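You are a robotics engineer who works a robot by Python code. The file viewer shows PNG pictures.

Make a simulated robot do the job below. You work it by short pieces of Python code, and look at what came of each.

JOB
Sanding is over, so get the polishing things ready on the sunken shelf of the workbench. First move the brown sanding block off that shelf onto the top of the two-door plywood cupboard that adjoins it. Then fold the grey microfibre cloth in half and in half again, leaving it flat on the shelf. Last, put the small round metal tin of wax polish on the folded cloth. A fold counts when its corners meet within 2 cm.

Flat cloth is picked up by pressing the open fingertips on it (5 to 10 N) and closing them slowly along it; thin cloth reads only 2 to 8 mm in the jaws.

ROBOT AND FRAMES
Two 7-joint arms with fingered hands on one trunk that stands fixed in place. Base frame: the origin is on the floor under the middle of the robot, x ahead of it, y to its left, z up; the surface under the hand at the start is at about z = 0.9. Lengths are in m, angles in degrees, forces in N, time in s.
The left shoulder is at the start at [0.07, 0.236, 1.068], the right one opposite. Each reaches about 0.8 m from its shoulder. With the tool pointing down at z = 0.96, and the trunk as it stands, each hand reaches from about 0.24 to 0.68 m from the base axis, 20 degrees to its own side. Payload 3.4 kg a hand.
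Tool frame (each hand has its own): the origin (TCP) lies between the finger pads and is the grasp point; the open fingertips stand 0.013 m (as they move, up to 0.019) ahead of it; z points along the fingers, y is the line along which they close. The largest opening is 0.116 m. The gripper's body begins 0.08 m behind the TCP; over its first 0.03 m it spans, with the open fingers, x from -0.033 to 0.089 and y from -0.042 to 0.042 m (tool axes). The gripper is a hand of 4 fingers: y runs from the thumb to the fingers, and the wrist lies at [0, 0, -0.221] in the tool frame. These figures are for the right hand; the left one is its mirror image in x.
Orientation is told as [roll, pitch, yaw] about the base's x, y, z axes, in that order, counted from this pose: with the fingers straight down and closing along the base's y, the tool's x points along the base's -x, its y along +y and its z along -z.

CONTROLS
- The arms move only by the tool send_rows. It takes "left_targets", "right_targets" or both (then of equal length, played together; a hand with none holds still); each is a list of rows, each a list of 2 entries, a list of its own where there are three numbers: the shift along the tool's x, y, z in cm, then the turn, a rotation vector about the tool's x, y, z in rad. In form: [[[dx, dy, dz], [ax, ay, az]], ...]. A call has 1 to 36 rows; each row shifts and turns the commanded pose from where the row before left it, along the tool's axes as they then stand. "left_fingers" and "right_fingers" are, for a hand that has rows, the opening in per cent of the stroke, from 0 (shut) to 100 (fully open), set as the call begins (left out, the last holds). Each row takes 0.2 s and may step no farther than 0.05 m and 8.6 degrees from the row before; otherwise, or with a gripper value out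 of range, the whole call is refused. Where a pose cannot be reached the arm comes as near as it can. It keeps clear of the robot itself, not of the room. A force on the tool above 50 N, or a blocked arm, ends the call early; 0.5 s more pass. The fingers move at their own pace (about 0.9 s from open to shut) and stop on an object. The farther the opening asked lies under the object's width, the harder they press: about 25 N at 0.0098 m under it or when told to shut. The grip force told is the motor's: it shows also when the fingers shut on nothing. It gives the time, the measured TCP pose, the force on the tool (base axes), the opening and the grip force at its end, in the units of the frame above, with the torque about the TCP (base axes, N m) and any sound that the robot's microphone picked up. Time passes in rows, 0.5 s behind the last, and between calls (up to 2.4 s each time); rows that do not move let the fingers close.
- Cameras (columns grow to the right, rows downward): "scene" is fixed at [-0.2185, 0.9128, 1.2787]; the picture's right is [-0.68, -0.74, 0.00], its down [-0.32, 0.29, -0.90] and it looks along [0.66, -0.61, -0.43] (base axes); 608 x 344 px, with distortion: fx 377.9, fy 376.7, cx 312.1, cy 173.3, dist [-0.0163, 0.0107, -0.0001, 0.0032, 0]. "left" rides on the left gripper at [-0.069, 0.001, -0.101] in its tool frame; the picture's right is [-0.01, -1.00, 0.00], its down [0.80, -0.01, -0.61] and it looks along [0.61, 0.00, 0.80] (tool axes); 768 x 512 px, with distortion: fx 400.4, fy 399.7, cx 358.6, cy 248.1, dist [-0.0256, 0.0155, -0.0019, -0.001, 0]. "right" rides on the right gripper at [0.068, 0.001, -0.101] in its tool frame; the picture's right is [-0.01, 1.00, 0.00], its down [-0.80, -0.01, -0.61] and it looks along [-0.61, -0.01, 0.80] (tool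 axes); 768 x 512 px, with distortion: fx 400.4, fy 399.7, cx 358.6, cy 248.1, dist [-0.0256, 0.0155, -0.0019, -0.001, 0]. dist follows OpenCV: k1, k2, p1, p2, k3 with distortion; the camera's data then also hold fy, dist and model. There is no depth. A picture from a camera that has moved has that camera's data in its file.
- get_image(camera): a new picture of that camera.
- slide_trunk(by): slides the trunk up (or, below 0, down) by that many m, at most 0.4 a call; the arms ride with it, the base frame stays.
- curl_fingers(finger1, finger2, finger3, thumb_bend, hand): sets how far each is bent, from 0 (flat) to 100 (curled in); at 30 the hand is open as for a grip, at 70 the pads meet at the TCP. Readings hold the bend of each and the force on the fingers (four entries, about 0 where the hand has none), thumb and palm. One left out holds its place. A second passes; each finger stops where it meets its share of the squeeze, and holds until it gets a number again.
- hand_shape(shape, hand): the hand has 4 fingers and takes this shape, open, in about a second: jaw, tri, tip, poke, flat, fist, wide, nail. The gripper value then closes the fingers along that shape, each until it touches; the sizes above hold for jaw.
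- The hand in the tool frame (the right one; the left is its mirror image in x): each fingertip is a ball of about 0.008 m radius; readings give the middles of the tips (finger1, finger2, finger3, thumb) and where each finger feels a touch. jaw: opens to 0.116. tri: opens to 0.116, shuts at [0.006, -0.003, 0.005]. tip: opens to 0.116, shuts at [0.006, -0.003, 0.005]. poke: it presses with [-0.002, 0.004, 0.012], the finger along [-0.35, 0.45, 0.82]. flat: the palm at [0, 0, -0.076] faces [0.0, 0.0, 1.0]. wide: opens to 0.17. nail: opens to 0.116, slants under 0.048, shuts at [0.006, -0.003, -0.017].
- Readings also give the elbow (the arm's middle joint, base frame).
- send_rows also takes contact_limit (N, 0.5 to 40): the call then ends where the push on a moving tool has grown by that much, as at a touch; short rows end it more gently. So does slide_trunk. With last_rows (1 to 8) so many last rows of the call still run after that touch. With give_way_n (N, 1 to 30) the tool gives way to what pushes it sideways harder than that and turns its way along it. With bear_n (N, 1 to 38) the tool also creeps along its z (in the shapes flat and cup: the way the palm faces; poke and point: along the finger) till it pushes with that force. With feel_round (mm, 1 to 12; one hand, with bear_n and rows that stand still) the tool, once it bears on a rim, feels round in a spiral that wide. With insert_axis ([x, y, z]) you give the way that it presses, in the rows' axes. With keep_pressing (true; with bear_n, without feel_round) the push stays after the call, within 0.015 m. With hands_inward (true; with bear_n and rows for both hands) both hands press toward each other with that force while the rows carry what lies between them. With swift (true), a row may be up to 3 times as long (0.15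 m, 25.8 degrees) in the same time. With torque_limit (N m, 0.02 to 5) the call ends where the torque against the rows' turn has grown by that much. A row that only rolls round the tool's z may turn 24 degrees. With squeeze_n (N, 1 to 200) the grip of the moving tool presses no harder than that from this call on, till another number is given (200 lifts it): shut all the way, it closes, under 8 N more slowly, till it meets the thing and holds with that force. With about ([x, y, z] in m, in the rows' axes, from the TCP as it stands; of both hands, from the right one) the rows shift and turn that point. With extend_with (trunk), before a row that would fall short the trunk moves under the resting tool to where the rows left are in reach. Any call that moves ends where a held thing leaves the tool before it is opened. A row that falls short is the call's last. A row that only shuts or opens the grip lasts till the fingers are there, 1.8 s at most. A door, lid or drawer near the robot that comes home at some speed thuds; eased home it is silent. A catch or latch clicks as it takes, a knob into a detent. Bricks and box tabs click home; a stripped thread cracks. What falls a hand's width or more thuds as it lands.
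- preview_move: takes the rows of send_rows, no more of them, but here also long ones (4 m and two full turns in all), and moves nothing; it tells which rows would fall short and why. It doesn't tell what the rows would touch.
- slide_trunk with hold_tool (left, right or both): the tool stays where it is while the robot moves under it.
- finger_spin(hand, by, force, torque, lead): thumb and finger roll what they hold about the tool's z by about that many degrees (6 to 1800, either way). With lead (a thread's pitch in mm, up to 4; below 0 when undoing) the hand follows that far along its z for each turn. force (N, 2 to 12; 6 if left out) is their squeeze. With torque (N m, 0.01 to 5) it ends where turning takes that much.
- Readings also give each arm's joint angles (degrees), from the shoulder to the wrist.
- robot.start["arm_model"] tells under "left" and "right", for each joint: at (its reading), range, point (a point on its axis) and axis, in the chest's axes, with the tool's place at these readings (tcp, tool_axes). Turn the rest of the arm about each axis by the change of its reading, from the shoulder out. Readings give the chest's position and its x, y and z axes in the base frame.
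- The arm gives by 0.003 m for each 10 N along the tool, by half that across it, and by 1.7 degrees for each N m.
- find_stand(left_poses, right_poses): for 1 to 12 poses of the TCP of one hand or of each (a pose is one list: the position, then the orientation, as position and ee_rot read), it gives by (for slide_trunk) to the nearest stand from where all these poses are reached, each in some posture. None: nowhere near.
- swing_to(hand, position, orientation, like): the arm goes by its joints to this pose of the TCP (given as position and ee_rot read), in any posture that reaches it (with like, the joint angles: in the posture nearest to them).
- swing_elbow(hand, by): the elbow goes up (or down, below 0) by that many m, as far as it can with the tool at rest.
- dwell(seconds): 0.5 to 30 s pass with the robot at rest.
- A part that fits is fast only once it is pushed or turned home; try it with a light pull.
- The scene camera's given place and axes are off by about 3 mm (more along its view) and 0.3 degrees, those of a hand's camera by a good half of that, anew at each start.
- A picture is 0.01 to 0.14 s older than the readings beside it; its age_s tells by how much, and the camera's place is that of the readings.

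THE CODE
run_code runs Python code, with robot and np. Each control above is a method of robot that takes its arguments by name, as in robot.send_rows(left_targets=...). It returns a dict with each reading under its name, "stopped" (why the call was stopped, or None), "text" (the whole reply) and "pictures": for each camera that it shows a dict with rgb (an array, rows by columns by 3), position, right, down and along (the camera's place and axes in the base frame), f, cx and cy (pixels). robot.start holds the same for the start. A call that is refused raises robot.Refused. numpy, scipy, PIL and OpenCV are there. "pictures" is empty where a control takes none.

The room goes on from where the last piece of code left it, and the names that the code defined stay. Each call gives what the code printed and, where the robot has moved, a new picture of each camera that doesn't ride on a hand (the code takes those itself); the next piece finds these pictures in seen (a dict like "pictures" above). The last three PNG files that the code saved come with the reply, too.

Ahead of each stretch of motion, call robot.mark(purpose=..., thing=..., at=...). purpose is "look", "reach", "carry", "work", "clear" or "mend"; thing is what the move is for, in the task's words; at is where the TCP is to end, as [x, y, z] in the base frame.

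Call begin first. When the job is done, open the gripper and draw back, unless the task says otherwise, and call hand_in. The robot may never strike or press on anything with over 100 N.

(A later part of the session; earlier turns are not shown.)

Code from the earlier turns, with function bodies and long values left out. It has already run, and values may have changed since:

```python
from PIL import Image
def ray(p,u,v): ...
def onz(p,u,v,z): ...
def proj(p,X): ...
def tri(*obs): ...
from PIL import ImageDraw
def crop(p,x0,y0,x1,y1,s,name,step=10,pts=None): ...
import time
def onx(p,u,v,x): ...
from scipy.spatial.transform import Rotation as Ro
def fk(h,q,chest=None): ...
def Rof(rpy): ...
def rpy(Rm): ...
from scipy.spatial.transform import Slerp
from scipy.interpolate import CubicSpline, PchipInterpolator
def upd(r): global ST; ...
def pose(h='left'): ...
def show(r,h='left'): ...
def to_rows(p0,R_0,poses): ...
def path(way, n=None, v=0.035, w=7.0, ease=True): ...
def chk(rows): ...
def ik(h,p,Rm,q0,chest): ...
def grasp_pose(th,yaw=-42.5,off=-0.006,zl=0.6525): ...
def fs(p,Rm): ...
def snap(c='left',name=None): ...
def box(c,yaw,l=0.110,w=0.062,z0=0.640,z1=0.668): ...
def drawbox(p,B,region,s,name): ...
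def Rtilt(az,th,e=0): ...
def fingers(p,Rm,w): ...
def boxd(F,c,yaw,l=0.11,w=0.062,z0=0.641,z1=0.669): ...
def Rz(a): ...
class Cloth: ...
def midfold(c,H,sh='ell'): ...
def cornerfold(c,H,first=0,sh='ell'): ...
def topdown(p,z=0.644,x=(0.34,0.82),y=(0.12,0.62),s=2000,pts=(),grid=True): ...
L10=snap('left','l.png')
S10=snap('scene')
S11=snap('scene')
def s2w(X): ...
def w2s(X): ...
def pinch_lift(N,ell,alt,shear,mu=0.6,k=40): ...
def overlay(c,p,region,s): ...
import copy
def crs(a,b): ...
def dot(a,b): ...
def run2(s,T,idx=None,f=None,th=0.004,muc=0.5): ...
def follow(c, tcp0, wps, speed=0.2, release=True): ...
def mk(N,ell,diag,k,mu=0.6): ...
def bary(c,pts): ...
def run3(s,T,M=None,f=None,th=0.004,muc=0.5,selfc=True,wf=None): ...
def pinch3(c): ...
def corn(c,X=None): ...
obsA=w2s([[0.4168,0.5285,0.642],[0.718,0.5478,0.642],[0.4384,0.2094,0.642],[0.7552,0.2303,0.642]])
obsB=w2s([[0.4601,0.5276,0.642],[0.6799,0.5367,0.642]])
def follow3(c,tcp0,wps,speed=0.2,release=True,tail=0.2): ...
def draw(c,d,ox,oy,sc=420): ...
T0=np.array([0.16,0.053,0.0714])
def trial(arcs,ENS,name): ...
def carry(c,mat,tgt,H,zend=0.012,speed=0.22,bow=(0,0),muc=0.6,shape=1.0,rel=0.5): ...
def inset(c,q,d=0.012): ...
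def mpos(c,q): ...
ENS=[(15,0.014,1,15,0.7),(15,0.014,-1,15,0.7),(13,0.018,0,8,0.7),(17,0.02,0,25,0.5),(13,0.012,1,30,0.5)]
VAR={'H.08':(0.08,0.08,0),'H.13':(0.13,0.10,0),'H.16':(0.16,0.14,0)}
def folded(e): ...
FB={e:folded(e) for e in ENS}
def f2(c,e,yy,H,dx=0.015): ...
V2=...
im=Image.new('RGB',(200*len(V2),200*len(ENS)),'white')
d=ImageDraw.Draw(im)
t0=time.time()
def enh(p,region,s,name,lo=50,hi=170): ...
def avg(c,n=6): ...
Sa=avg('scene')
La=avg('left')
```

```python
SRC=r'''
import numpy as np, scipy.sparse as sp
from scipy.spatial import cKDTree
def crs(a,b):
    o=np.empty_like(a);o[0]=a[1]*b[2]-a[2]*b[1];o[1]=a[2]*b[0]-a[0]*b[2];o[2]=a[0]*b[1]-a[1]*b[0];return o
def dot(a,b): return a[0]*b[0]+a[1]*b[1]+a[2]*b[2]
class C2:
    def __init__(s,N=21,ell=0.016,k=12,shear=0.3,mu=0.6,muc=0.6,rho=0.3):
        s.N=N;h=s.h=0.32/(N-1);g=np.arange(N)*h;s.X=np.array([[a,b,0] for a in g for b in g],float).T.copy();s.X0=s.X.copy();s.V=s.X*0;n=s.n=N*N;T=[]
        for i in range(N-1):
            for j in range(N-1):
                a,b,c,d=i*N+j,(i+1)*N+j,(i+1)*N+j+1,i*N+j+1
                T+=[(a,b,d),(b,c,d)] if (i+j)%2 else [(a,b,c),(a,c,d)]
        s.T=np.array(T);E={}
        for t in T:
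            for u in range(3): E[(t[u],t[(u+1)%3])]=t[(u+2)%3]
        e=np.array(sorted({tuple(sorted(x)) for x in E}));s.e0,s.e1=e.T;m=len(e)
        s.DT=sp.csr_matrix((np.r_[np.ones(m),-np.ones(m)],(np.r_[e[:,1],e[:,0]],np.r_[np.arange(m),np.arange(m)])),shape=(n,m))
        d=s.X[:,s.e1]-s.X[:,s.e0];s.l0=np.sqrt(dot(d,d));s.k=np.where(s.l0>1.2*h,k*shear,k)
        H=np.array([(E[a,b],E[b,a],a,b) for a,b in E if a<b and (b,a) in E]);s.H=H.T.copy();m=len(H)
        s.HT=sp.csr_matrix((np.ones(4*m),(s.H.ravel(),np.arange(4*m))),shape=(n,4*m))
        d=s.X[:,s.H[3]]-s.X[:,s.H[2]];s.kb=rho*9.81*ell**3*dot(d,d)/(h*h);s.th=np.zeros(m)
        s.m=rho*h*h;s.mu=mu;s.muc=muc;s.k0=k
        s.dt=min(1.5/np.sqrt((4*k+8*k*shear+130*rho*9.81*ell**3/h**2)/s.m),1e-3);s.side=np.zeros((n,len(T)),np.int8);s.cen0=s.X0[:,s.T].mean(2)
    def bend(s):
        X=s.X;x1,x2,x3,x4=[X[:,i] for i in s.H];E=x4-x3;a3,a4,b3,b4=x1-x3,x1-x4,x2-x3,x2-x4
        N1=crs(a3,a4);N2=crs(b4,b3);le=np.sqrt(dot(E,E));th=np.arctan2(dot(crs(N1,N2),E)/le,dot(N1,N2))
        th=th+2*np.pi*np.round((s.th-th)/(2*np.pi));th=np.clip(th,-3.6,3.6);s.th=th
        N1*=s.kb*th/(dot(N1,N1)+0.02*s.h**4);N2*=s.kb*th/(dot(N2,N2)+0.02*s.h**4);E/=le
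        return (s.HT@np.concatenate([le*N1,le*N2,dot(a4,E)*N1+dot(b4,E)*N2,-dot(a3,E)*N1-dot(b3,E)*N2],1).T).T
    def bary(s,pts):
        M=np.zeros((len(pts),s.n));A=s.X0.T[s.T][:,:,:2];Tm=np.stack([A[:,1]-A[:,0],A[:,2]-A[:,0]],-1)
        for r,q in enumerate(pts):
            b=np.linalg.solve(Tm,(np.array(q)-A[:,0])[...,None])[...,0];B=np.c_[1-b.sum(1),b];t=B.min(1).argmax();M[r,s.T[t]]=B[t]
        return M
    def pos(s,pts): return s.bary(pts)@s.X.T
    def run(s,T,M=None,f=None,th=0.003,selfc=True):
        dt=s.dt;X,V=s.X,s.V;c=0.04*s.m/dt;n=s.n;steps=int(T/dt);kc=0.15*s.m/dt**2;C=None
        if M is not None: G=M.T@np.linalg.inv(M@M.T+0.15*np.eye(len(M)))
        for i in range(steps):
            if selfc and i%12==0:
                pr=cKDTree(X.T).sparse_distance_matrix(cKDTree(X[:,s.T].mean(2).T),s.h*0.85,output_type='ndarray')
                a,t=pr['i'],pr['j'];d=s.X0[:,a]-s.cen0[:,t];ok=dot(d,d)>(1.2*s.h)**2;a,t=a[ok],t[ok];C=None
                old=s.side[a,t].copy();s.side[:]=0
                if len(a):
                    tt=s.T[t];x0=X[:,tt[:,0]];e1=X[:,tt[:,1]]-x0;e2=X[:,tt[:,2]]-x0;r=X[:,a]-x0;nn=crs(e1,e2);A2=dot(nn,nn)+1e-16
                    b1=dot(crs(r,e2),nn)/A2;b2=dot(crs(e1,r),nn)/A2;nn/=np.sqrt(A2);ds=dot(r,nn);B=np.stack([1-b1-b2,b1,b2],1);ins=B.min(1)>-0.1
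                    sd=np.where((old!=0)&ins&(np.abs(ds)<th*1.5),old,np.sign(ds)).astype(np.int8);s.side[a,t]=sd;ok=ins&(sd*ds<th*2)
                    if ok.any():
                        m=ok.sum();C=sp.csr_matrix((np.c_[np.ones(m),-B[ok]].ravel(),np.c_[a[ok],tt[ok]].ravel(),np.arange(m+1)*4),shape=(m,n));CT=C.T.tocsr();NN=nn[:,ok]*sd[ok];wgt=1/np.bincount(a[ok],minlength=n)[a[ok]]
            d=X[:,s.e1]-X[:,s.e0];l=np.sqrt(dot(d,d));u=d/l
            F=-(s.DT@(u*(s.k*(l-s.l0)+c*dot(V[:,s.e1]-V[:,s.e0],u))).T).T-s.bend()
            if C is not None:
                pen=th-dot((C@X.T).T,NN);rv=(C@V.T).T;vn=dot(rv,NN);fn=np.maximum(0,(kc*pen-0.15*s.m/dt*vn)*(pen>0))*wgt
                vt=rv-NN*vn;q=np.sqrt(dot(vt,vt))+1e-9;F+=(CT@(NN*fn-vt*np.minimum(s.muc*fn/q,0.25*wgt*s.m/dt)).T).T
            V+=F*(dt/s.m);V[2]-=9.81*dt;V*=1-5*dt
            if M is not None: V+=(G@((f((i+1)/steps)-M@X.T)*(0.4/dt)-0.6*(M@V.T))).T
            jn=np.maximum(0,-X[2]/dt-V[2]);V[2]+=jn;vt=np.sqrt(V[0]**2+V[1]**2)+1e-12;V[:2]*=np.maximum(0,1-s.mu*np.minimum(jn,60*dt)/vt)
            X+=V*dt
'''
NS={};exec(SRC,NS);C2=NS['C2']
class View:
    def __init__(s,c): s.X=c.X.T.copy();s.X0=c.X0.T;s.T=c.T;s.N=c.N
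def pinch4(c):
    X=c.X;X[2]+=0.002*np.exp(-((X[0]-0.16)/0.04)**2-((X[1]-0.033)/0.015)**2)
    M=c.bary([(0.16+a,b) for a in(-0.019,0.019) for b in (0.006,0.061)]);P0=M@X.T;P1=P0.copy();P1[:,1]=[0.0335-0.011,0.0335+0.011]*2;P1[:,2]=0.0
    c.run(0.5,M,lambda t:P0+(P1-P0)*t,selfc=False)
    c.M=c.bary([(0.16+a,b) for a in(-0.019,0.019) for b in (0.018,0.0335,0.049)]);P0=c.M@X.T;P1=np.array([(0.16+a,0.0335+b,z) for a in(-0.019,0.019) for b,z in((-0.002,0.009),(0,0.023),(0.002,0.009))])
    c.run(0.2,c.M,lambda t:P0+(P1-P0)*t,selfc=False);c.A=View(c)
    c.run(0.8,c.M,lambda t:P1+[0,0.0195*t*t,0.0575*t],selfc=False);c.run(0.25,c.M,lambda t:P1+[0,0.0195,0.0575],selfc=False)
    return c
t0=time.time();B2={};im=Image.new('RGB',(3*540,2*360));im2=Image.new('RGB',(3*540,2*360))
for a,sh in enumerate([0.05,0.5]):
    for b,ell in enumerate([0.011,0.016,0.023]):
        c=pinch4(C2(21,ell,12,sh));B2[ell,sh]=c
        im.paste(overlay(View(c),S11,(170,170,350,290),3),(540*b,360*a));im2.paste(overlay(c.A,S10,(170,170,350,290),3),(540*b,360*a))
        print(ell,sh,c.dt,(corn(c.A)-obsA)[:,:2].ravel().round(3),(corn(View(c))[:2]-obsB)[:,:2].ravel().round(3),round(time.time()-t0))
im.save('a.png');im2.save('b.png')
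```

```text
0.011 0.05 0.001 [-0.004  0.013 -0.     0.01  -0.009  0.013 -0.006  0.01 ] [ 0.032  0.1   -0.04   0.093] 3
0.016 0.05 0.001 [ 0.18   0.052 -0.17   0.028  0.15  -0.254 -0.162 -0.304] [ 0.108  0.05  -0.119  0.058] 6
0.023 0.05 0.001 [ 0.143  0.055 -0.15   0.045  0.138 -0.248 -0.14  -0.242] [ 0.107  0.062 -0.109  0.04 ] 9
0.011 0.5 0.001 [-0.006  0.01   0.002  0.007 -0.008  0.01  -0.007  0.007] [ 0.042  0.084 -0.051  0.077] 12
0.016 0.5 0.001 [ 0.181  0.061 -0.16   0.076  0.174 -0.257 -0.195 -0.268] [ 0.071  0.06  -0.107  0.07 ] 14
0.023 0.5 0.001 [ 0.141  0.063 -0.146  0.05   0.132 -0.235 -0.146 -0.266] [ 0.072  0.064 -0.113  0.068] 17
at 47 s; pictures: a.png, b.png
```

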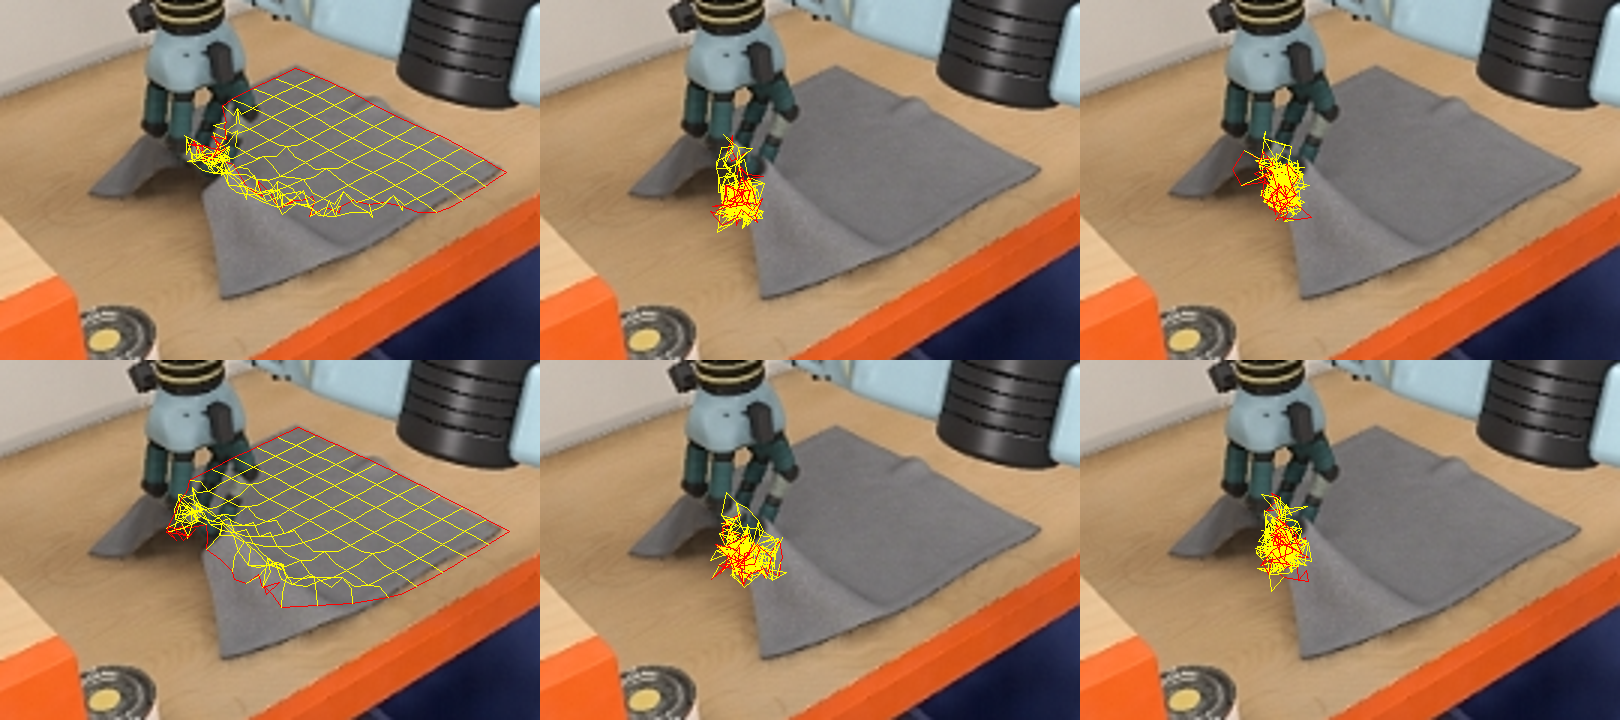

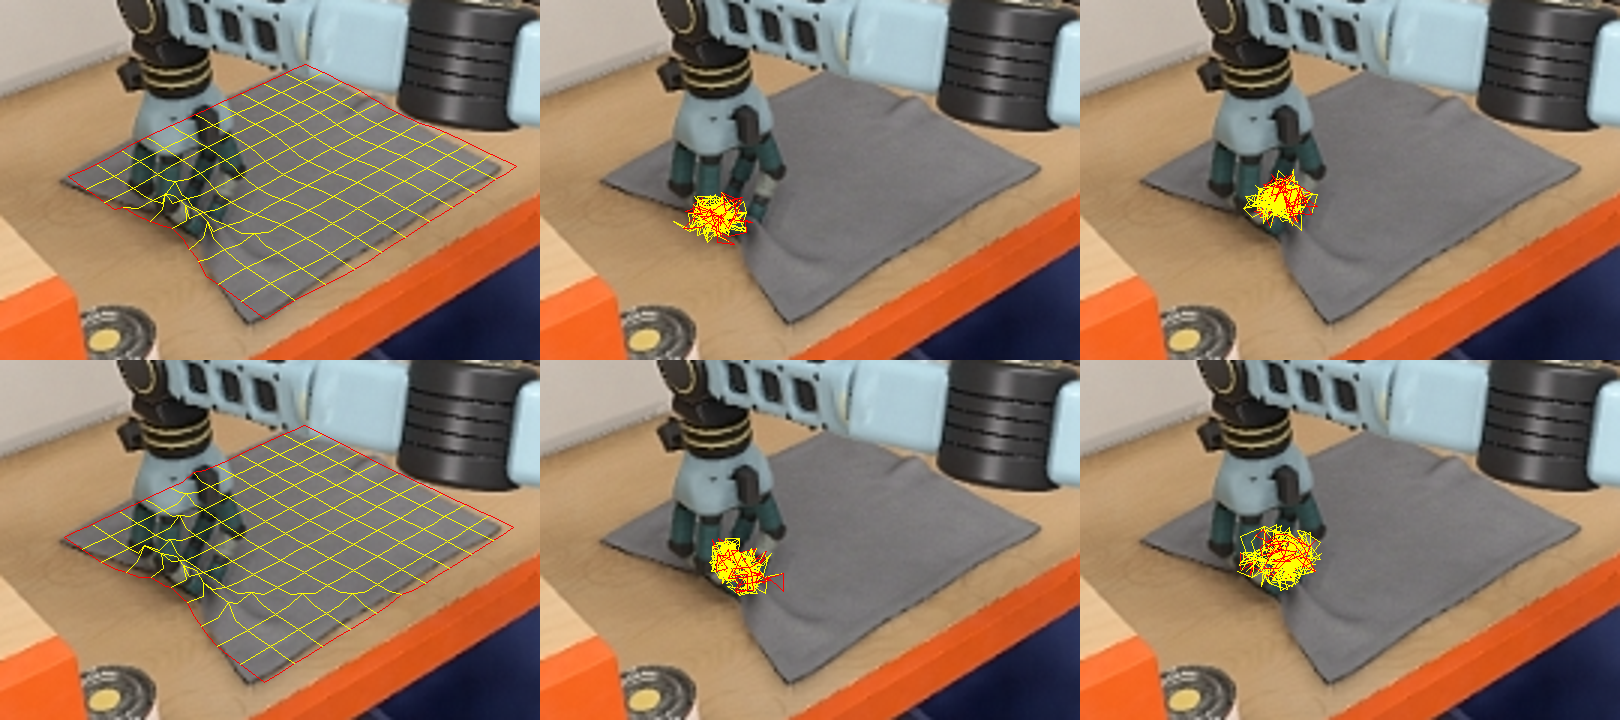

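```python
SRC=SRC.replace("-s.bend()","+s.bend()")
NS={};exec(SRC,NS);C2=NS['C2']
t0=time.time();B2={};im=Image.new('RGB',(3*540,2*360));im2=Image.new('RGB',(3*540,2*360))
for a,sh in enumerate([0.04,0.5]):
    for b,ell in enumerate([0.011,0.016,0.023]):
        c=pinch4(C2(21,ell,30,sh));B2[ell,sh]=c
        im.paste(overlay(View(c),S11,(170,170,350,290),3),(540*b,360*a));im2.paste(overlay(c.A,S10,(170,170,350,290),3),(540*b,360*a))
        print(ell,sh,c.dt,(corn(c.A)-obsA)[:,:2].ravel().round(3),(corn(View(c))[:2]-obsB)[:,:2].ravel().round(3),round(time.time()-t0))
im.save('a.png');im2.save('b.png')
```

```text
0.011 0.04 0.001 [-0.008  0.013 -0.001  0.01  -0.008  0.013 -0.007  0.01 ] [-0.014  0.011  0.004  0.004] 3
0.016 0.04 0.001 [-0.008  0.013  0.004  0.01  -0.008  0.013 -0.008  0.011] [-0.02   0.01   0.011  0.003] 6
0.023 0.04 0.001 [ 0.002  0.023 -0.006  0.02  -0.008  0.013 -0.007  0.01 ] [-0.024  0.116  0.015  0.109] 9
0.011 0.5 0.0008450334585402432 [ 0.007 -0.001 -0.012 -0.004 -0.009 -0.001 -0.007 -0.004] [ 0.016  0.015 -0.025  0.008] 12
0.016 0.5 0.0008379095598383343 [-0.006 -0.001  0.    -0.005 -0.009  0.    -0.006 -0.003] [-0.004  0.001 -0.004 -0.006] 15
0.023 0.5 0.0008181023468765945 [ 0.001  0.007 -0.006  0.004 -0.009  0.003 -0.007  0.001] [-0.018  0.123  0.009  0.115] 19
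at 47 s; pictures: a.png, b.png
```

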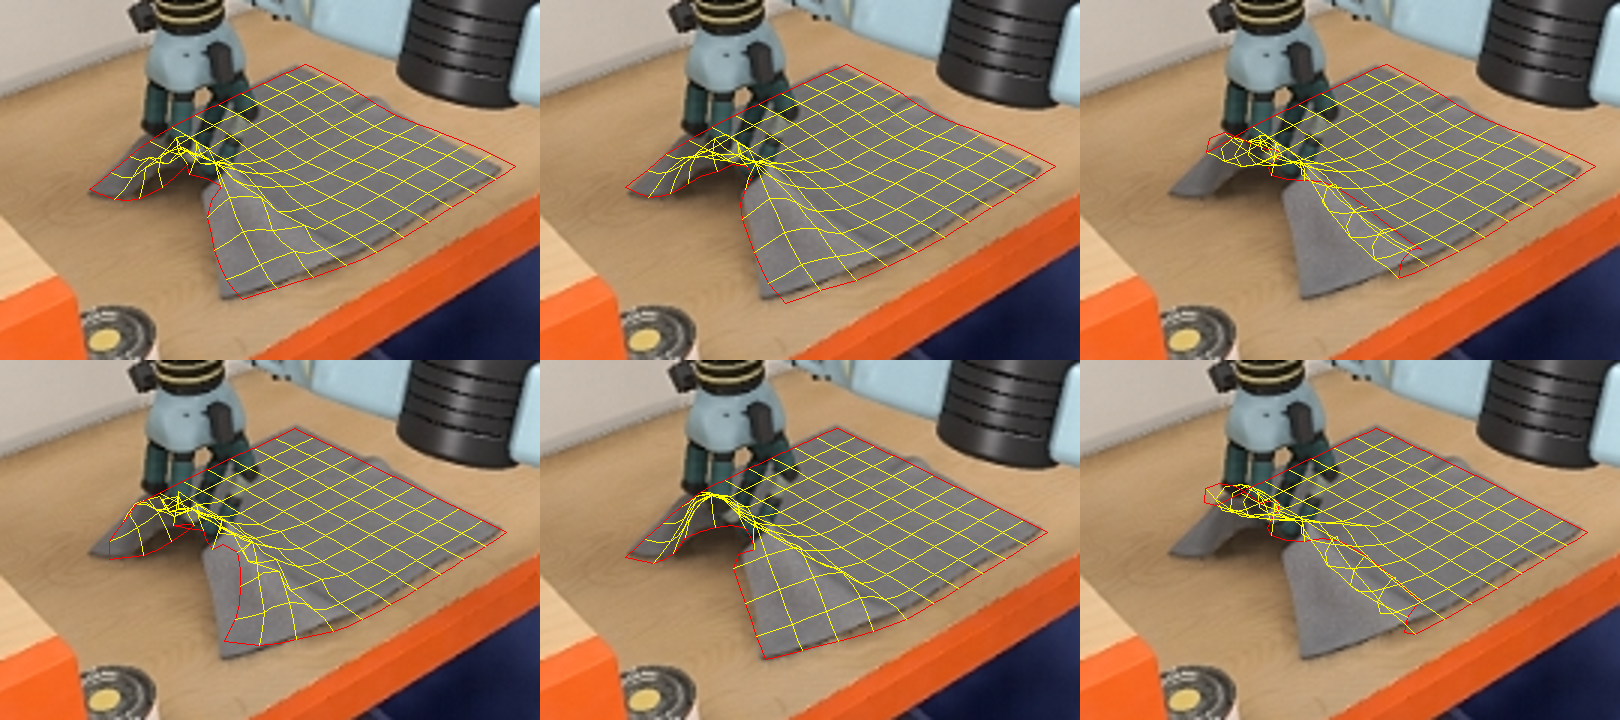

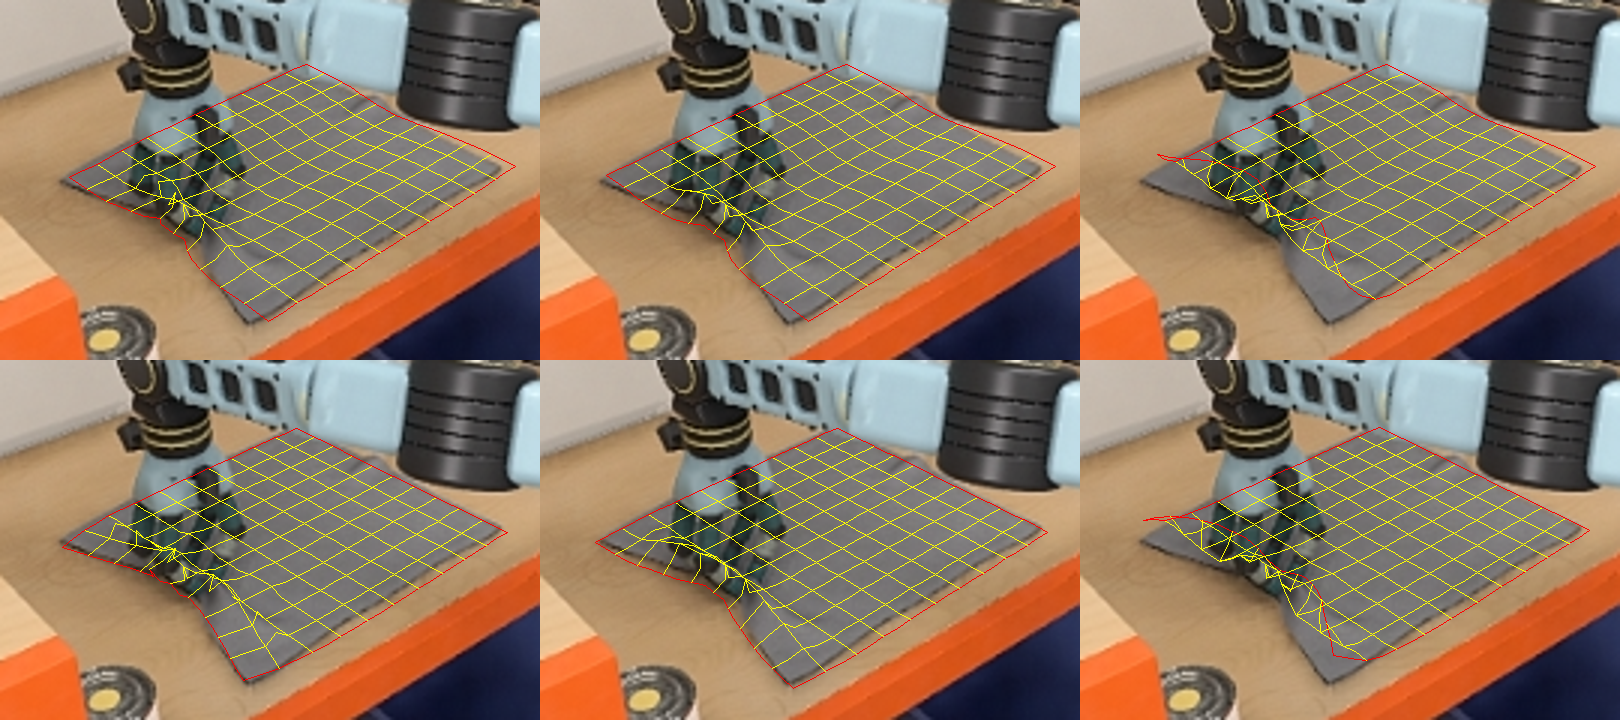

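```python
def follow4(c,tcp0,wps,speed=0.2,release=True,tail=0.15,rel_t=0.6):
    A=np.array([[*tcp0,0,0]]+[list(w_)+[0]*(5-len(w_)) for w_ in wps],float)
    s_=np.r_[0,np.cumsum(np.maximum(np.linalg.norm(np.diff(A[:,:3],axis=0),axis=1),np.abs(np.diff(A[:,3:],axis=0)).max(1)*0.002))]
    G=PchipInterpolator(s_,A)(np.linspace(0,s_[-1],2001));Rs=Ro.from_euler('xz',np.c_[-G[:,3],G[:,4]],degrees=True).as_matrix()
    rel=c.M@c.X.T-tcp0
    def f(t):
        t=(0.3*t+0.7*(3*t*t-2*t**3))*2000;k=min(int(t),1999);a=t-k
        return (G[k,:3]*(1-a)+G[k+1,:3]*a)+rel@(Rs[k]*(1-a)+Rs[k+1]*a).T
    c.run(s_[-1]/speed,c.M,f);c.run(tail,c.M,lambda t:f(1))
    if release: c.run(rel_t)
E4=[(0.013,0.4),(0.016,0.5),(0.016,0.15),(0.018,0.3)]
for e in E4:
    if e not in B2: B2[e]=pinch4(C2(21,e[0],30,e[1]))
    print(e,(corn(View(B2[e]))[:2]-obsB)[:,:2].ravel().round(3))
def trial4(arcs,E4,name):
    im=Image.new('RGB',(230*len(arcs),220*len(E4)),'white');d=ImageDraw.Draw(im)
    for a,ps in enumerate(E4):
        for b,(nm,(sp_,wp)) in enumerate(arcs.items()):
            c=copy.deepcopy(B2[ps]);follow4(c,T0,wp,sp_);draw(View(c),d,230*b+5,220*a-10,520);d.text((230*b+5,220*a+3),f'{nm} {ps} {c.X[2].max():.3f}',fill='black')
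    im.save(name)
arcs={'vlow':(0.25,[(0.16,0.11,0.04,30),(0.16,0.2,0.035,50),(0.16,0.27,0.03,50)]),
 'low':(0.25,[(0.16,0.11,0.065,40),(0.16,0.2,0.055,55),(0.16,0.27,0.03,50)]),
 'low90':(0.25,[(0.16,0.08,0.06,70),(0.16,0.16,0.06,90),(0.16,0.27,0.04,60)]),
 'mid':(0.25,[(0.16,0.10,0.10,30),(0.16,0.18,0.11,55),(0.16,0.25,0.07,55),(0.16,0.27,0.03,50)])}
t0=time.time();trial4(arcs,E4,'a.png');print(time.time()-t0)
```

```text
(0.013, 0.4) [ 0.001  0.003 -0.009 -0.004]
(0.016, 0.5) [-0.004  0.001 -0.004 -0.006]
(0.016, 0.15) [-0.007  0.006 -0.002 -0.001]
(0.018, 0.3) [-0.01   0.002  0.001 -0.005]
66.22134470939636
at 47 s; pictures: a.png
```

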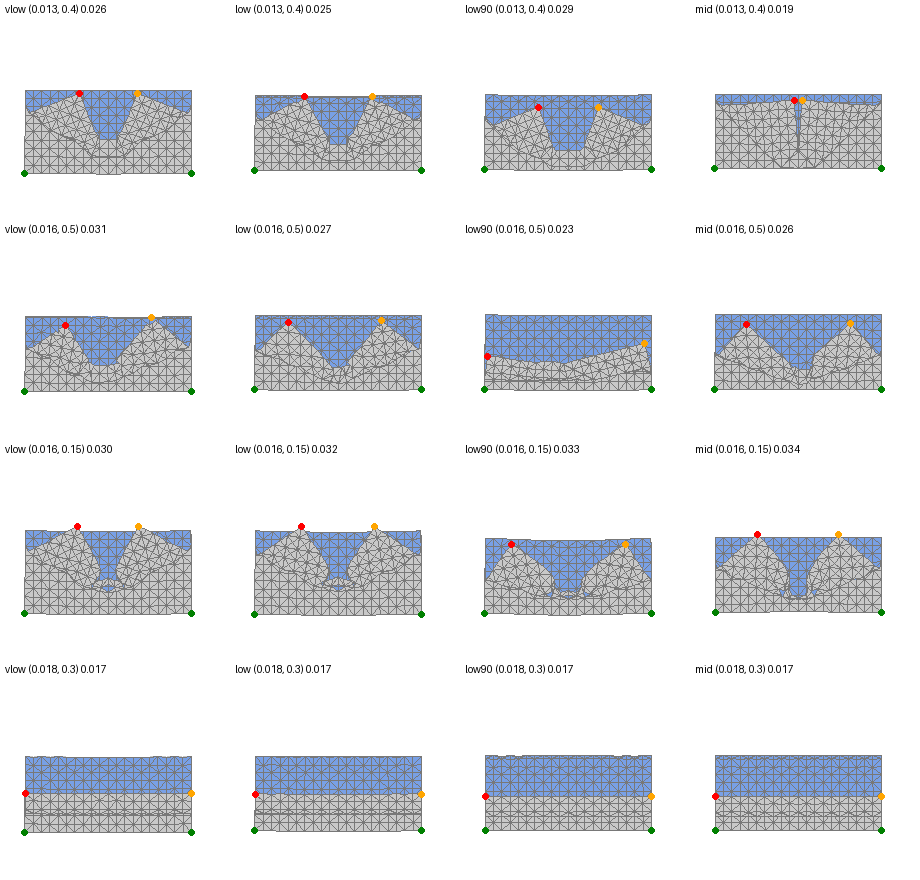

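```python
def carry4(c,mat,tgt,H,zend=0.012,speed=0.25,bow=(0,0),shape=0.8,rel=0.4):
    M=c.bary(mat);P0=M@c.X.T;P0m=P0.mean(0);dl=np.array([tgt[0]-P0m[0],tgt[1]-P0m[1],0])
    u=np.linspace(0,1,400);a=shape*(1-np.cos(np.pi*u))/2+(1-shape)*u
    G=np.outer(a,dl)+np.outer(np.sin(np.pi*u),[0,0,H])+np.outer(np.sin(np.pi*a),[*bow,0])+np.outer(u,[0,0,zend-P0m[2]])
    s_=np.r_[0,np.cumsum(np.linalg.norm(np.diff(G,axis=0),axis=1))];ss=np.linspace(0,s_[-1],3001);G=np.stack([np.interp(ss,s_,G[:,k]) for k in range(3)],1)
    def f(t):
        t=(0.4*t+0.6*(3*t*t-2*t**3))*3000;k=min(int(t),2999);return P0+G[k]+(G[k+1]-G[k])*(t-k)
    c.run(s_[-1]/speed,M,f);c.run(0.1,M,lambda t:f(1));c.run(rel)
def cc(c,side,H,**kw):
    x=0.012 if side==0 else 0.308
    carry4(c,[(x,0.012)],c.pos([(x,0.308)])[0,:2],H,**kw)
im=Image.new('RGB',(210*7,220*3),'white');d=ImageDraw.Draw(im);t0=time.time()
for a,e in enumerate(E4[:3]):
    c=copy.deepcopy(B2[e]);follow4(c,T0,[(0.16,0.11,0.065,0),(0.16,0.18,0.05,0),(0.16,0.20,0.03,0)]);draw(View(c),d,5,220*a,480)
    cc(c,0,0.07);draw(View(c),d,215,220*a,480);cc(c,1,0.07);draw(View(c),d,425,220*a,480)
    for b,H in enumerate([0.07,0.11]):
        c=C2(21,e[0],30,e[1]);cc(c,0,H);draw(View(c),d,635+420*b,220*a,480);cc(c,1,H);draw(View(c),d,845+420*b,220*a,480)
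im.save('a.png');print(time.time()-t0)
```

```text
83.25662064552307
at 47 s; pictures: a.png
```

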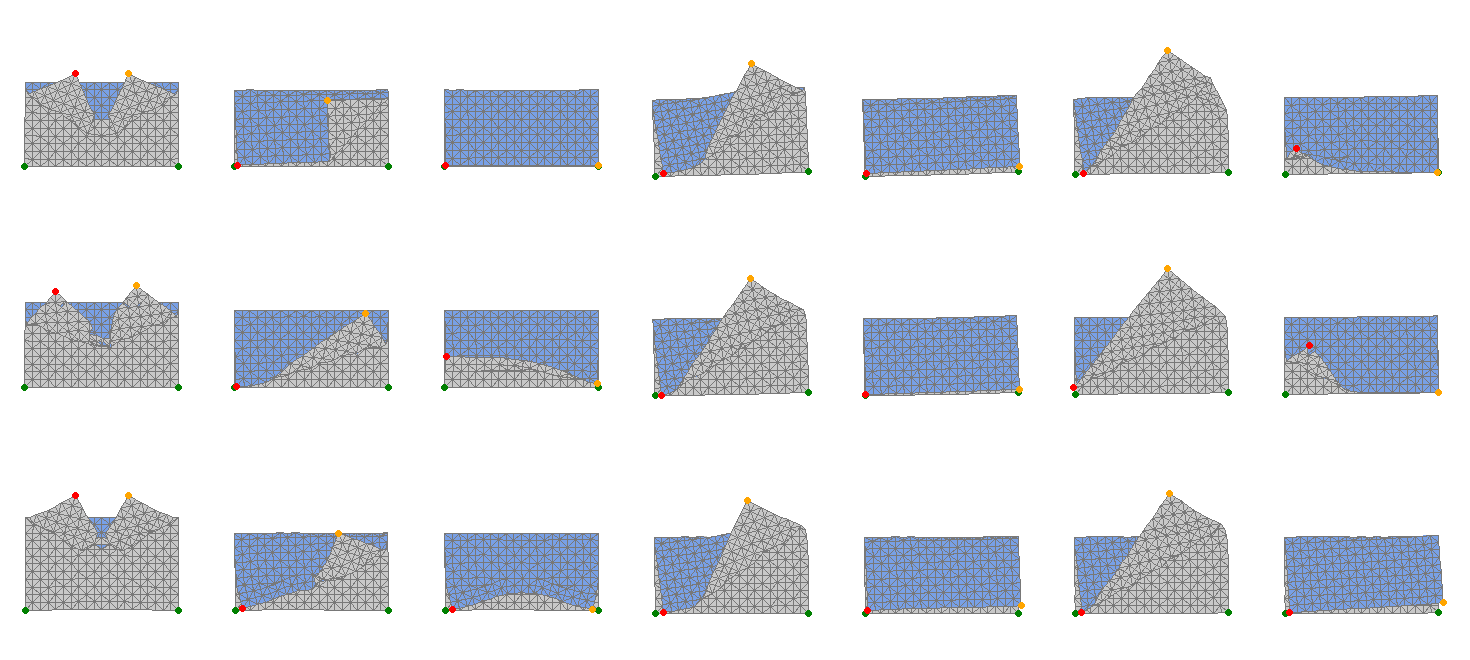

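```python
def carry5(c,mat,tip,tgt,H,rot,yaw,ax,zend=0.02,speed=0.25,shape=0.8,rel=0.6,bow=(0,0)):
    # rigid patch: turns by rot about its closing axis ax, and by yaw about z
    M=c.bary(mat);P0=M@c.X.T;Pm=P0.mean(0);rel0=P0-Pm;dl=np.array([tgt[0]-Pm[0],tgt[1]-Pm[1],0])
    u=np.linspace(0,1,400);a=shape*(1-np.cos(np.pi*u))/2+(1-shape)*u
    G=np.outer(a,dl)+np.outer(np.sin(np.pi*u),[0,0,H])+np.outer(np.sin(np.pi*a),[*bow,0])+np.outer(u,[0,0,zend-Pm[2]])
    s_=np.r_[0,np.cumsum(np.linalg.norm(np.diff(G,axis=0),axis=1))];ss=np.linspace(0,s_[-1],3001);G=np.stack([np.interp(ss,s_,G[:,k]) for k in range(3)],1)
    tt=np.linspace(0,1,3001);ax=np.array([*ax,0.])/np.linalg.norm(ax)
    Rs=(Ro.from_euler('z',(yaw*tt)[:,None],degrees=True)*Ro.from_rotvec(np.outer(np.radians(rot)*np.minimum(1,tt*1.4),ax))).as_matrix()
    def f(t):
        t=(0.4*t+0.6*(3*t*t-2*t**3))*3000;k=min(int(t),2999);return Pm+G[k]+(G[k+1]-G[k])*(t-k)+rel0@Rs[k].T
    c.run(s_[-1]/speed,M,f);c.run(0.1,M,lambda t:f(1));c.held=View(c);c.run(rel)
im=Image.new('RGB',(210*6,220*3),'white');d=ImageDraw.Draw(im);t0=time.time()
patch=[(0.016,0.016),(0.030,0.018),(0.018,0.030)]
for a,e in enumerate(E4[:3]):
    for b,rot in enumerate([30,65,105]):
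        c=C2(21,e[0],30,e[1]);carry5(c,patch,None,(0.021,0.305),0.07,rot,-90,(-1,1))
        draw(c.held,d,5+420*b,220*a,480);draw(View(c),d,215+420*b,220*a,480);d.text((420*b+5,220*a+3),f'{e} rot {rot}',fill='black')
im.save('a.png');print(time.time()-t0)
```

```text
40.751466035842896
at 47 s; pictures: a.png
```

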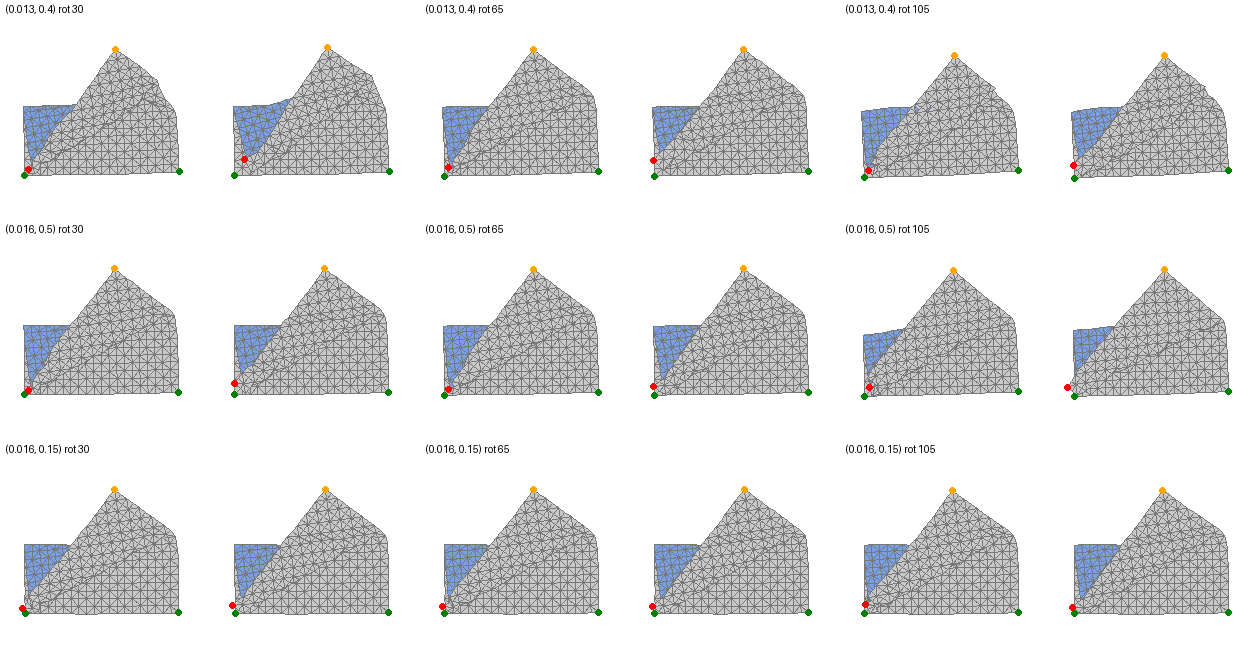

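```python
def toworld(c):
    c=copy.deepcopy(c);X=s2w(c.X.T);X[:,2]-=0.642;c.X=X.T.copy();c.V[:]=0;c.th=-c.th;c.side=-c.side;return c
def drawW(v,d,ox,oy,sc=480):
    X=v.X;P=lambda q:(ox+(0.60-q[1])*sc,oy+(0.80-q[0])*sc)
    e1=X[v.T[:,1]]-X[v.T[:,0]];e2=X[v.T[:,2]]-X[v.T[:,0]];nz=-np.cross(e1,e2)[:,2]
    for k in np.argsort(X[v.T][:,:,2].mean(1)):
        g=int(min(55,X[v.T[k],2].mean()*1500));d.polygon([P(X[i]) for i in v.T[k]],fill=(190+g,190+g,190+g) if nz[k]>0 else (110+g,150+g,200+g),outline=(130,130,130))
    for q,col in zip(corn(v),['green','orange','blue','red']):
        x,y=P(q);d.ellipse([x-3,y-3,x+3,y+3],fill=col)
def sfollow(c,poses,dtrow=0.2,hold=0.1):
    # poses: list of (p,R) at equal times, first is the present one
    ps=np.array([a for a,_ in poses]);n=len(ps)-1;tt=np.linspace(0,n,200*n+1)
    G=PchipInterpolator(np.arange(n+1),ps)(tt);Rs=Slerp(np.arange(n+1),Ro.from_matrix([b for _,b in poses]))(tt).as_matrix()
    rel=(c.M@c.X.T-ps[0])@poses[0][1];K=200*n
    def f(t):
        t*=K;k=min(int(t),K-1);a=t-k;return G[k]*(1-a)+G[k+1]*a+rel@(Rs[k]*(1-a)+Rs[k+1]*a).T
    c.run(n*dtrow,c.M,f);c.run(hold,c.M,lambda t:f(1))
def spinch(c,mats,half=0.02):
    # mats: list of (material point, material direction of closing), one per layer, lowest first
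    m0,a0=mats[0];cen=c.pos([m0])[0];ax=np.diff(c.pos([np.array(m0)-0.008*np.array(a0),np.array(m0)+0.008*np.array(a0)]),axis=0)[0];ax[2]=0;ax/=np.linalg.norm(ax);al=np.array([-ax[1],ax[0],0]);cen[2]=0
    pts=[];tg=[]
    for i,(m,a) in enumerate(mats):
        m,a=np.array(m),np.array(a);b=np.array([-a[1],a[0]]);sg=np.sign(np.diff(c.pos([m,m+0.005*b]),axis=0)[0]@al)
        for u,v,y,z in [(-0.012,0,-0.003,0.007),(0.012,0,0.003,0.007),(0,0.008,0,0.018),(0,-0.008,0,0.018)]:
            pts.append(m+u*a+v*sg*b);tg.append(cen+ax*y*(1+i)+al*v+[0,0,z+0.003*i*(u==0)])
    c.M=c.bary(pts);P0=c.M@c.X.T;P1=np.array(tg)
    c.run(0.35,c.M,lambda t:P0+(P1-P0)*np.array([t*t,t*t,t]));return cen+[0,0,0.008],ax
s2=np.sqrt(0.5)
def matc(q,d=0.032):
    q=np.array(q,float);sg=np.sign(0.16-q);return q+sg*d*s2,np.array([sg[0],-sg[1]])*s2
def arc(p0,p1,H,n,shape=0.8,bow=(0,0)):
    u=np.linspace(0,1,400);a=shape*(1-np.cos(np.pi*u))/2+(1-shape)*u;dl=np.array(p1)-p0
    G=p0+np.outer(a,dl*[1,1,0])+np.outer(np.sin(np.pi*u),[0,0,H])+np.outer(u,dl*[0,0,1])+np.outer(np.sin(np.pi*a),[*bow,0])
    s_=np.r_[0,np.cumsum(np.linalg.norm(np.diff(G,axis=0),axis=1))];t=np.arange(n+1)/n;t=0.5*t+0.5*(3*t*t-2*t**3)
    return np.stack([np.interp(t*s_[-1],s_,G[:,k]) for k in range(3)],1),t
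def wedgeR(az,pitch=0,roll=0):
    # frame of the held corner: x toward its tip
    return Ro.from_euler('xyz',[roll,-pitch,az],degrees=True).as_matrix()
def lead(c,q,mate,H,az1,pitch1,roll1,turn,zend=0.02,n=13,over=(0,0),layers=None,bow=(0,0),pmid=0):
    mats=layers or [matc(q)];p0,ax=spinch(c,mats);tip=c.pos([q])[0]-p0;az0=np.degrees(np.arctan2(tip[1],tip[0]))
    while (az1-az0)*turn<0: az1+=360*turn
    while (az1-az0)*turn>360: az1-=360*turn
    tg=c.pos([mate])[0]-0.03*np.array([np.cos(np.radians(az1)),np.sin(np.radians(az1)),0])+[*over,0];tg[2]=zend
    G,t=arc(p0,tg,H,n,bow=bow)
    sfollow(c,[(G[i],wedgeR(az0+(az1-az0)*t[i],pitch1*t[i]+pmid*np.sin(np.pi*t[i]),roll1*t[i])) for i in range(n+1)]);c.held=View(c);c.run(0.5);return az0
NLm,FLm,NRm,FRm=(0,0),(0.32,0),(0,0.32),(0.32,0.32)
def err(c,a,b): return np.linalg.norm(np.diff(c.pos([a,b]),axis=0)[0,:2])
im=Image.new('RGB',(220*7,230*3),'white');d=ImageDraw.Draw(im);t0=time.time();W0={};W1={}
for a,e in enumerate(E4[:3]):
    c=toworld(B2[e]);p0=np.array([0.5707,0.4657,0.0714]);I3=np.eye(3)
    sfollow(c,[(p0,I3)]+path([(p0,I3),(p0+[0,0.02,-0.025],I3),(p0+[0,0.035,-0.05],I3)],n=5));c.run(0.6);W0[e]=copy.deepcopy(c);drawW(View(c),d,0,230*a+10)
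    lead(c,FRm,NRm,0.07,205,-15,0,-1,pmid=15);drawW(View(c),d,220,230*a+10);W1[e]=c
    for b,(az1,pt,rl,turn) in enumerate([(135,0,0,1),(135,0,60,1),(135,0,-60,1),(90,60,0,1),(135,50,0,1)]):
        c=copy.deepcopy(W1[e]);az0=lead(c,FLm,NLm,0.07,az1,pt,rl,turn);drawW(View(c),d,440+220*b,230*a+10)
        d.text((445+220*b,230*a+3),f'az0 {az0:.0f} {az1},{pt},{rl} err {err(c,FLm,NLm):.3f} {err(c,FRm,NRm):.3f}',fill='black')
im.save('a.png');print(time.time()-t0)
```

```text
136.01955676078796
at 47 s; pictures: a.png
```

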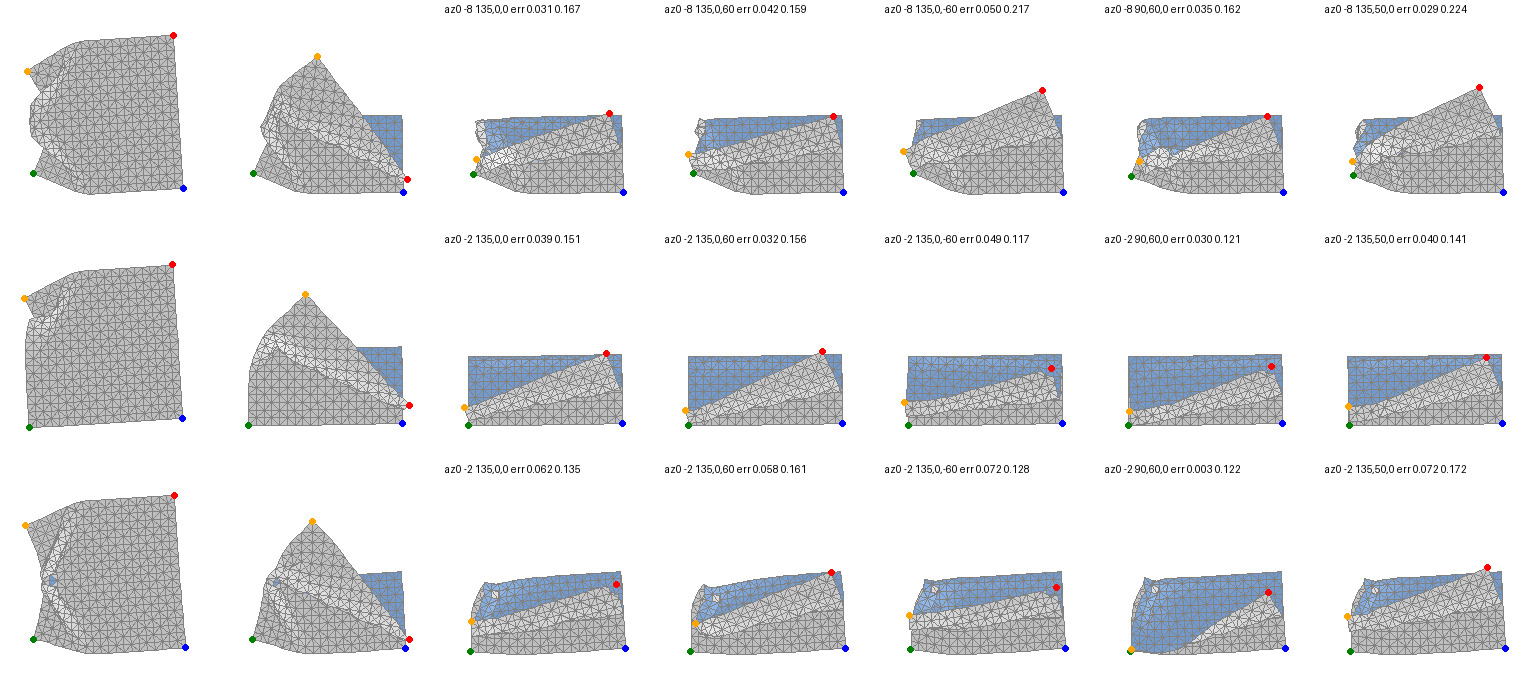

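```python
def matx(q,beta,da=0.022):
    # beta 0: closing along the diagonal; 1: closing along material y; 2: along material x
    q=np.array(q,float);sg=np.sign(0.16-q)
    if beta==0: return q+sg*da*s2,-sg*s2
    if beta==1: return q+sg*[0.014,da],np.array([0,-sg[1]])
    if beta==2: return q+sg*[da,0.014],np.array([-sg[0],0])
def over(c,q,mate,mats,H,az1,pitch1,roll1=0,zend=0.025,n=13,back=0.03,tdir=270,bow=(0,0),shape=0.8,early=1.5,ov=(0,0)):
    p0,ax=spinch(c,mats);az0=np.degrees(np.arctan2(ax[1],ax[0]));az1=az0+(az1-az0+180)%360-180
    tg=c.pos([mate])[0]-back*np.array([np.cos(np.radians(tdir)),np.sin(np.radians(tdir)),0])+[*ov,0];tg[2]=zend
    G,t=arc(p0,tg,H,n,bow=bow,shape=shape);te=np.sin(np.pi/2*np.minimum(1,t*early))
    sfollow(c,[(G[i],wedgeR(az0+(az1-az0)*t[i],pitch1*te[i],roll1*t[i])) for i in range(n+1)]);c.held=View(c);c.run(0.5);return az0
import multiprocessing as mp
def pmap(fn,args):
    ctx=mp.get_context('fork');q=ctx.Queue()
    def work(ix):
        for i in ix:
            try: r=fn(*args[i])
            except Exception as ex: r=repr(ex)
            q.put((i,r))
    ps=[ctx.Process(target=work,args=(range(k,len(args),2),)) for k in range(2)]
    [p_.start() for p_ in ps];out=dict(q.get() for _ in args);[p_.join() for p_ in ps]
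    return [out[i] for i in range(len(args))]
def tile(c,txt=''):
    im=Image.new('RGB',(220,230),'white');d=ImageDraw.Draw(im);drawW(View(c) if not isinstance(c,View) else c,d,0,12);d.text((2,2),txt,fill='black');return np.array(im)
def sheet(rows,name): Image.fromarray(np.vstack([np.hstack(r) for r in rows])).save(name)
VS={'diag45':(0,0.07,45),'diag90':(0,0.07,90),'par':(1,0.07,90),'par.05':(1,0.05,90)}
def job(e,nm):
    beta,H,az1=VS[nm];c=copy.deepcopy(W0[e])
    over(c,NLm,NRm,[matx(NLm,beta)],H,az1,55,tdir=225 if beta==0 else 245,back=0.025);t1=tile(c,f'{e} {nm} {err(c,NLm,NRm):.3f}')
    over(c,FLm,FRm,[matx(FLm,0)],0.07,125,55,tdir=315,back=0.025)
    return np.hstack([t1,tile(c,f'{err(c,NLm,NRm):.3f} {err(c,FLm,FRm):.3f}')])
t0=time.time();res=pmap(job,[(e,nm) for e in E4[:3] for nm in VS]);print(time.time()-t0,[r for r in res if isinstance(r,str)])
sheet([res[4*i:4*i+4] for i in range(3)],'a.png')
```

```text
99.02414965629578 []
at 47 s; pictures: a.png
```

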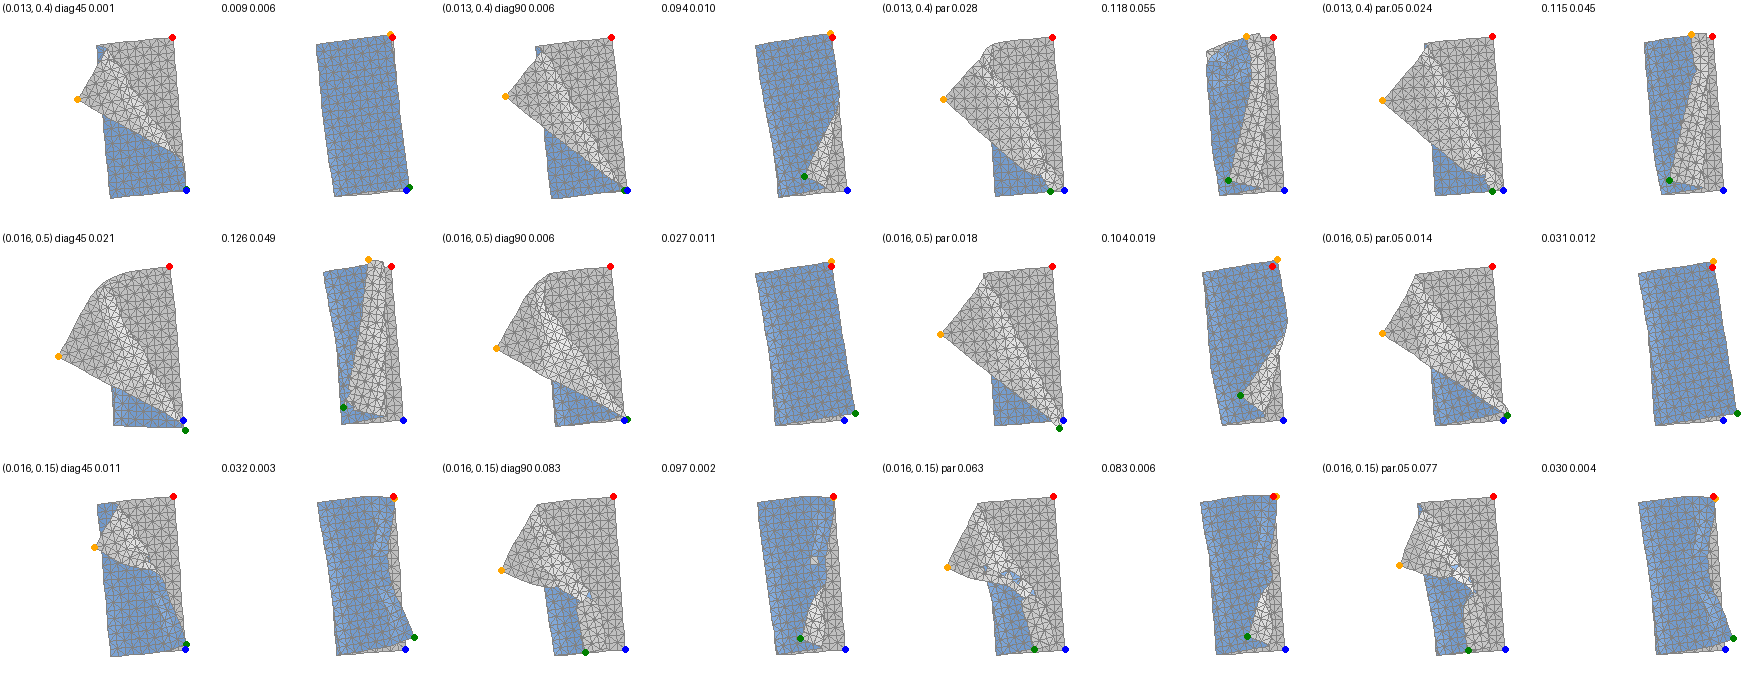

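```python
def peel(c,q,mate,other,mats,H,pitch,bowf=1.0,az_end=None,zend=0.025,v=0.2,ret=False,inward=0.0):
    # q: carried corner, mate: its target, other: the corner opposite to q
    p0,ax=spinch(c,mats);az0=np.degrees(np.arctan2(ax[1],ax[0]))
    B=c.pos([mate])[0];O_=c.pos([other])[0];ex=(O_-B)*[1,1,0];ex/=np.linalg.norm(ex);ey=np.cross([0,0,1],ex)
    if (B-p0)@ey<0: ey=-ey
    F=B*[1,1,0]-0.16*ey;hand=np.cross(ex,ey)[2]
    pts=[p0]
    for ph,z in [(55,0.9*H),(90,H),(120,H),(150,0.6*H+0.4*zend),(172,zend)]:
        r=0.143;k=bowf+(1-bowf)*(ph>160)
        pts.append(F+ex*(r*np.sin(np.radians(ph))*k*(0.72 if ph<60 else 1)+inward*(ph>160))-ey*r*np.cos(np.radians(ph))+[0,0,z])
    pts=np.array(pts);s_=np.r_[0,np.cumsum(np.linalg.norm(np.diff(pts,axis=0),axis=1))];n=int(s_[-1]/v/0.2)+2
    t=np.arange(n+1)/n;t=0.5*t+0.5*(3*t*t-2*t**3);G=CubicSpline(s_,pts)(t*s_[-1]);G[:,2]=PchipInterpolator(s_,pts[:,2])(t*s_[-1])
    yaw=np.interp(t*s_[-1],[0,s_[2]*0.8,s_[-1]],[0,0,(90 if az_end is None else az_end)*hand]);pt=pitch*np.sin(np.pi/2*np.minimum(1,t*2.5))
    sfollow(c,[(G[i],wedgeR(az0+yaw[i],pt[i],0)) for i in range(n+1)]);c.held=View(c);c.run(0.5)
VS={'H.03':(0.03,55,1.0),'H.05':(0.05,55,1.0),'H.08':(0.08,55,1.0),'H.05 b.6':(0.05,55,0.6),'H.03 b.6':(0.03,55,0.6),'H.05 p0':(0.05,0,1.0)}
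def job(e,nm):
    H,pt,bf=VS[nm];c=copy.deepcopy(W0[e])
    peel(c,NLm,NRm,FRm,[matx(NLm,0)],H,pt,bf);return tile(c,f'{e} {nm}\n{err(c,NLm,NRm):.3f} {err(c,FLm,FRm):.3f}')
t0=time.time();res=pmap(job,[(e,nm) for e in E4[:3] for nm in VS]);print(time.time()-t0,[r for r in res if isinstance(r,str)])
sheet([res[6*i:6*i+6] for i in range(3)],'a.png')
```

```text
70.6949188709259 []
at 47 s; pictures: a.png
```

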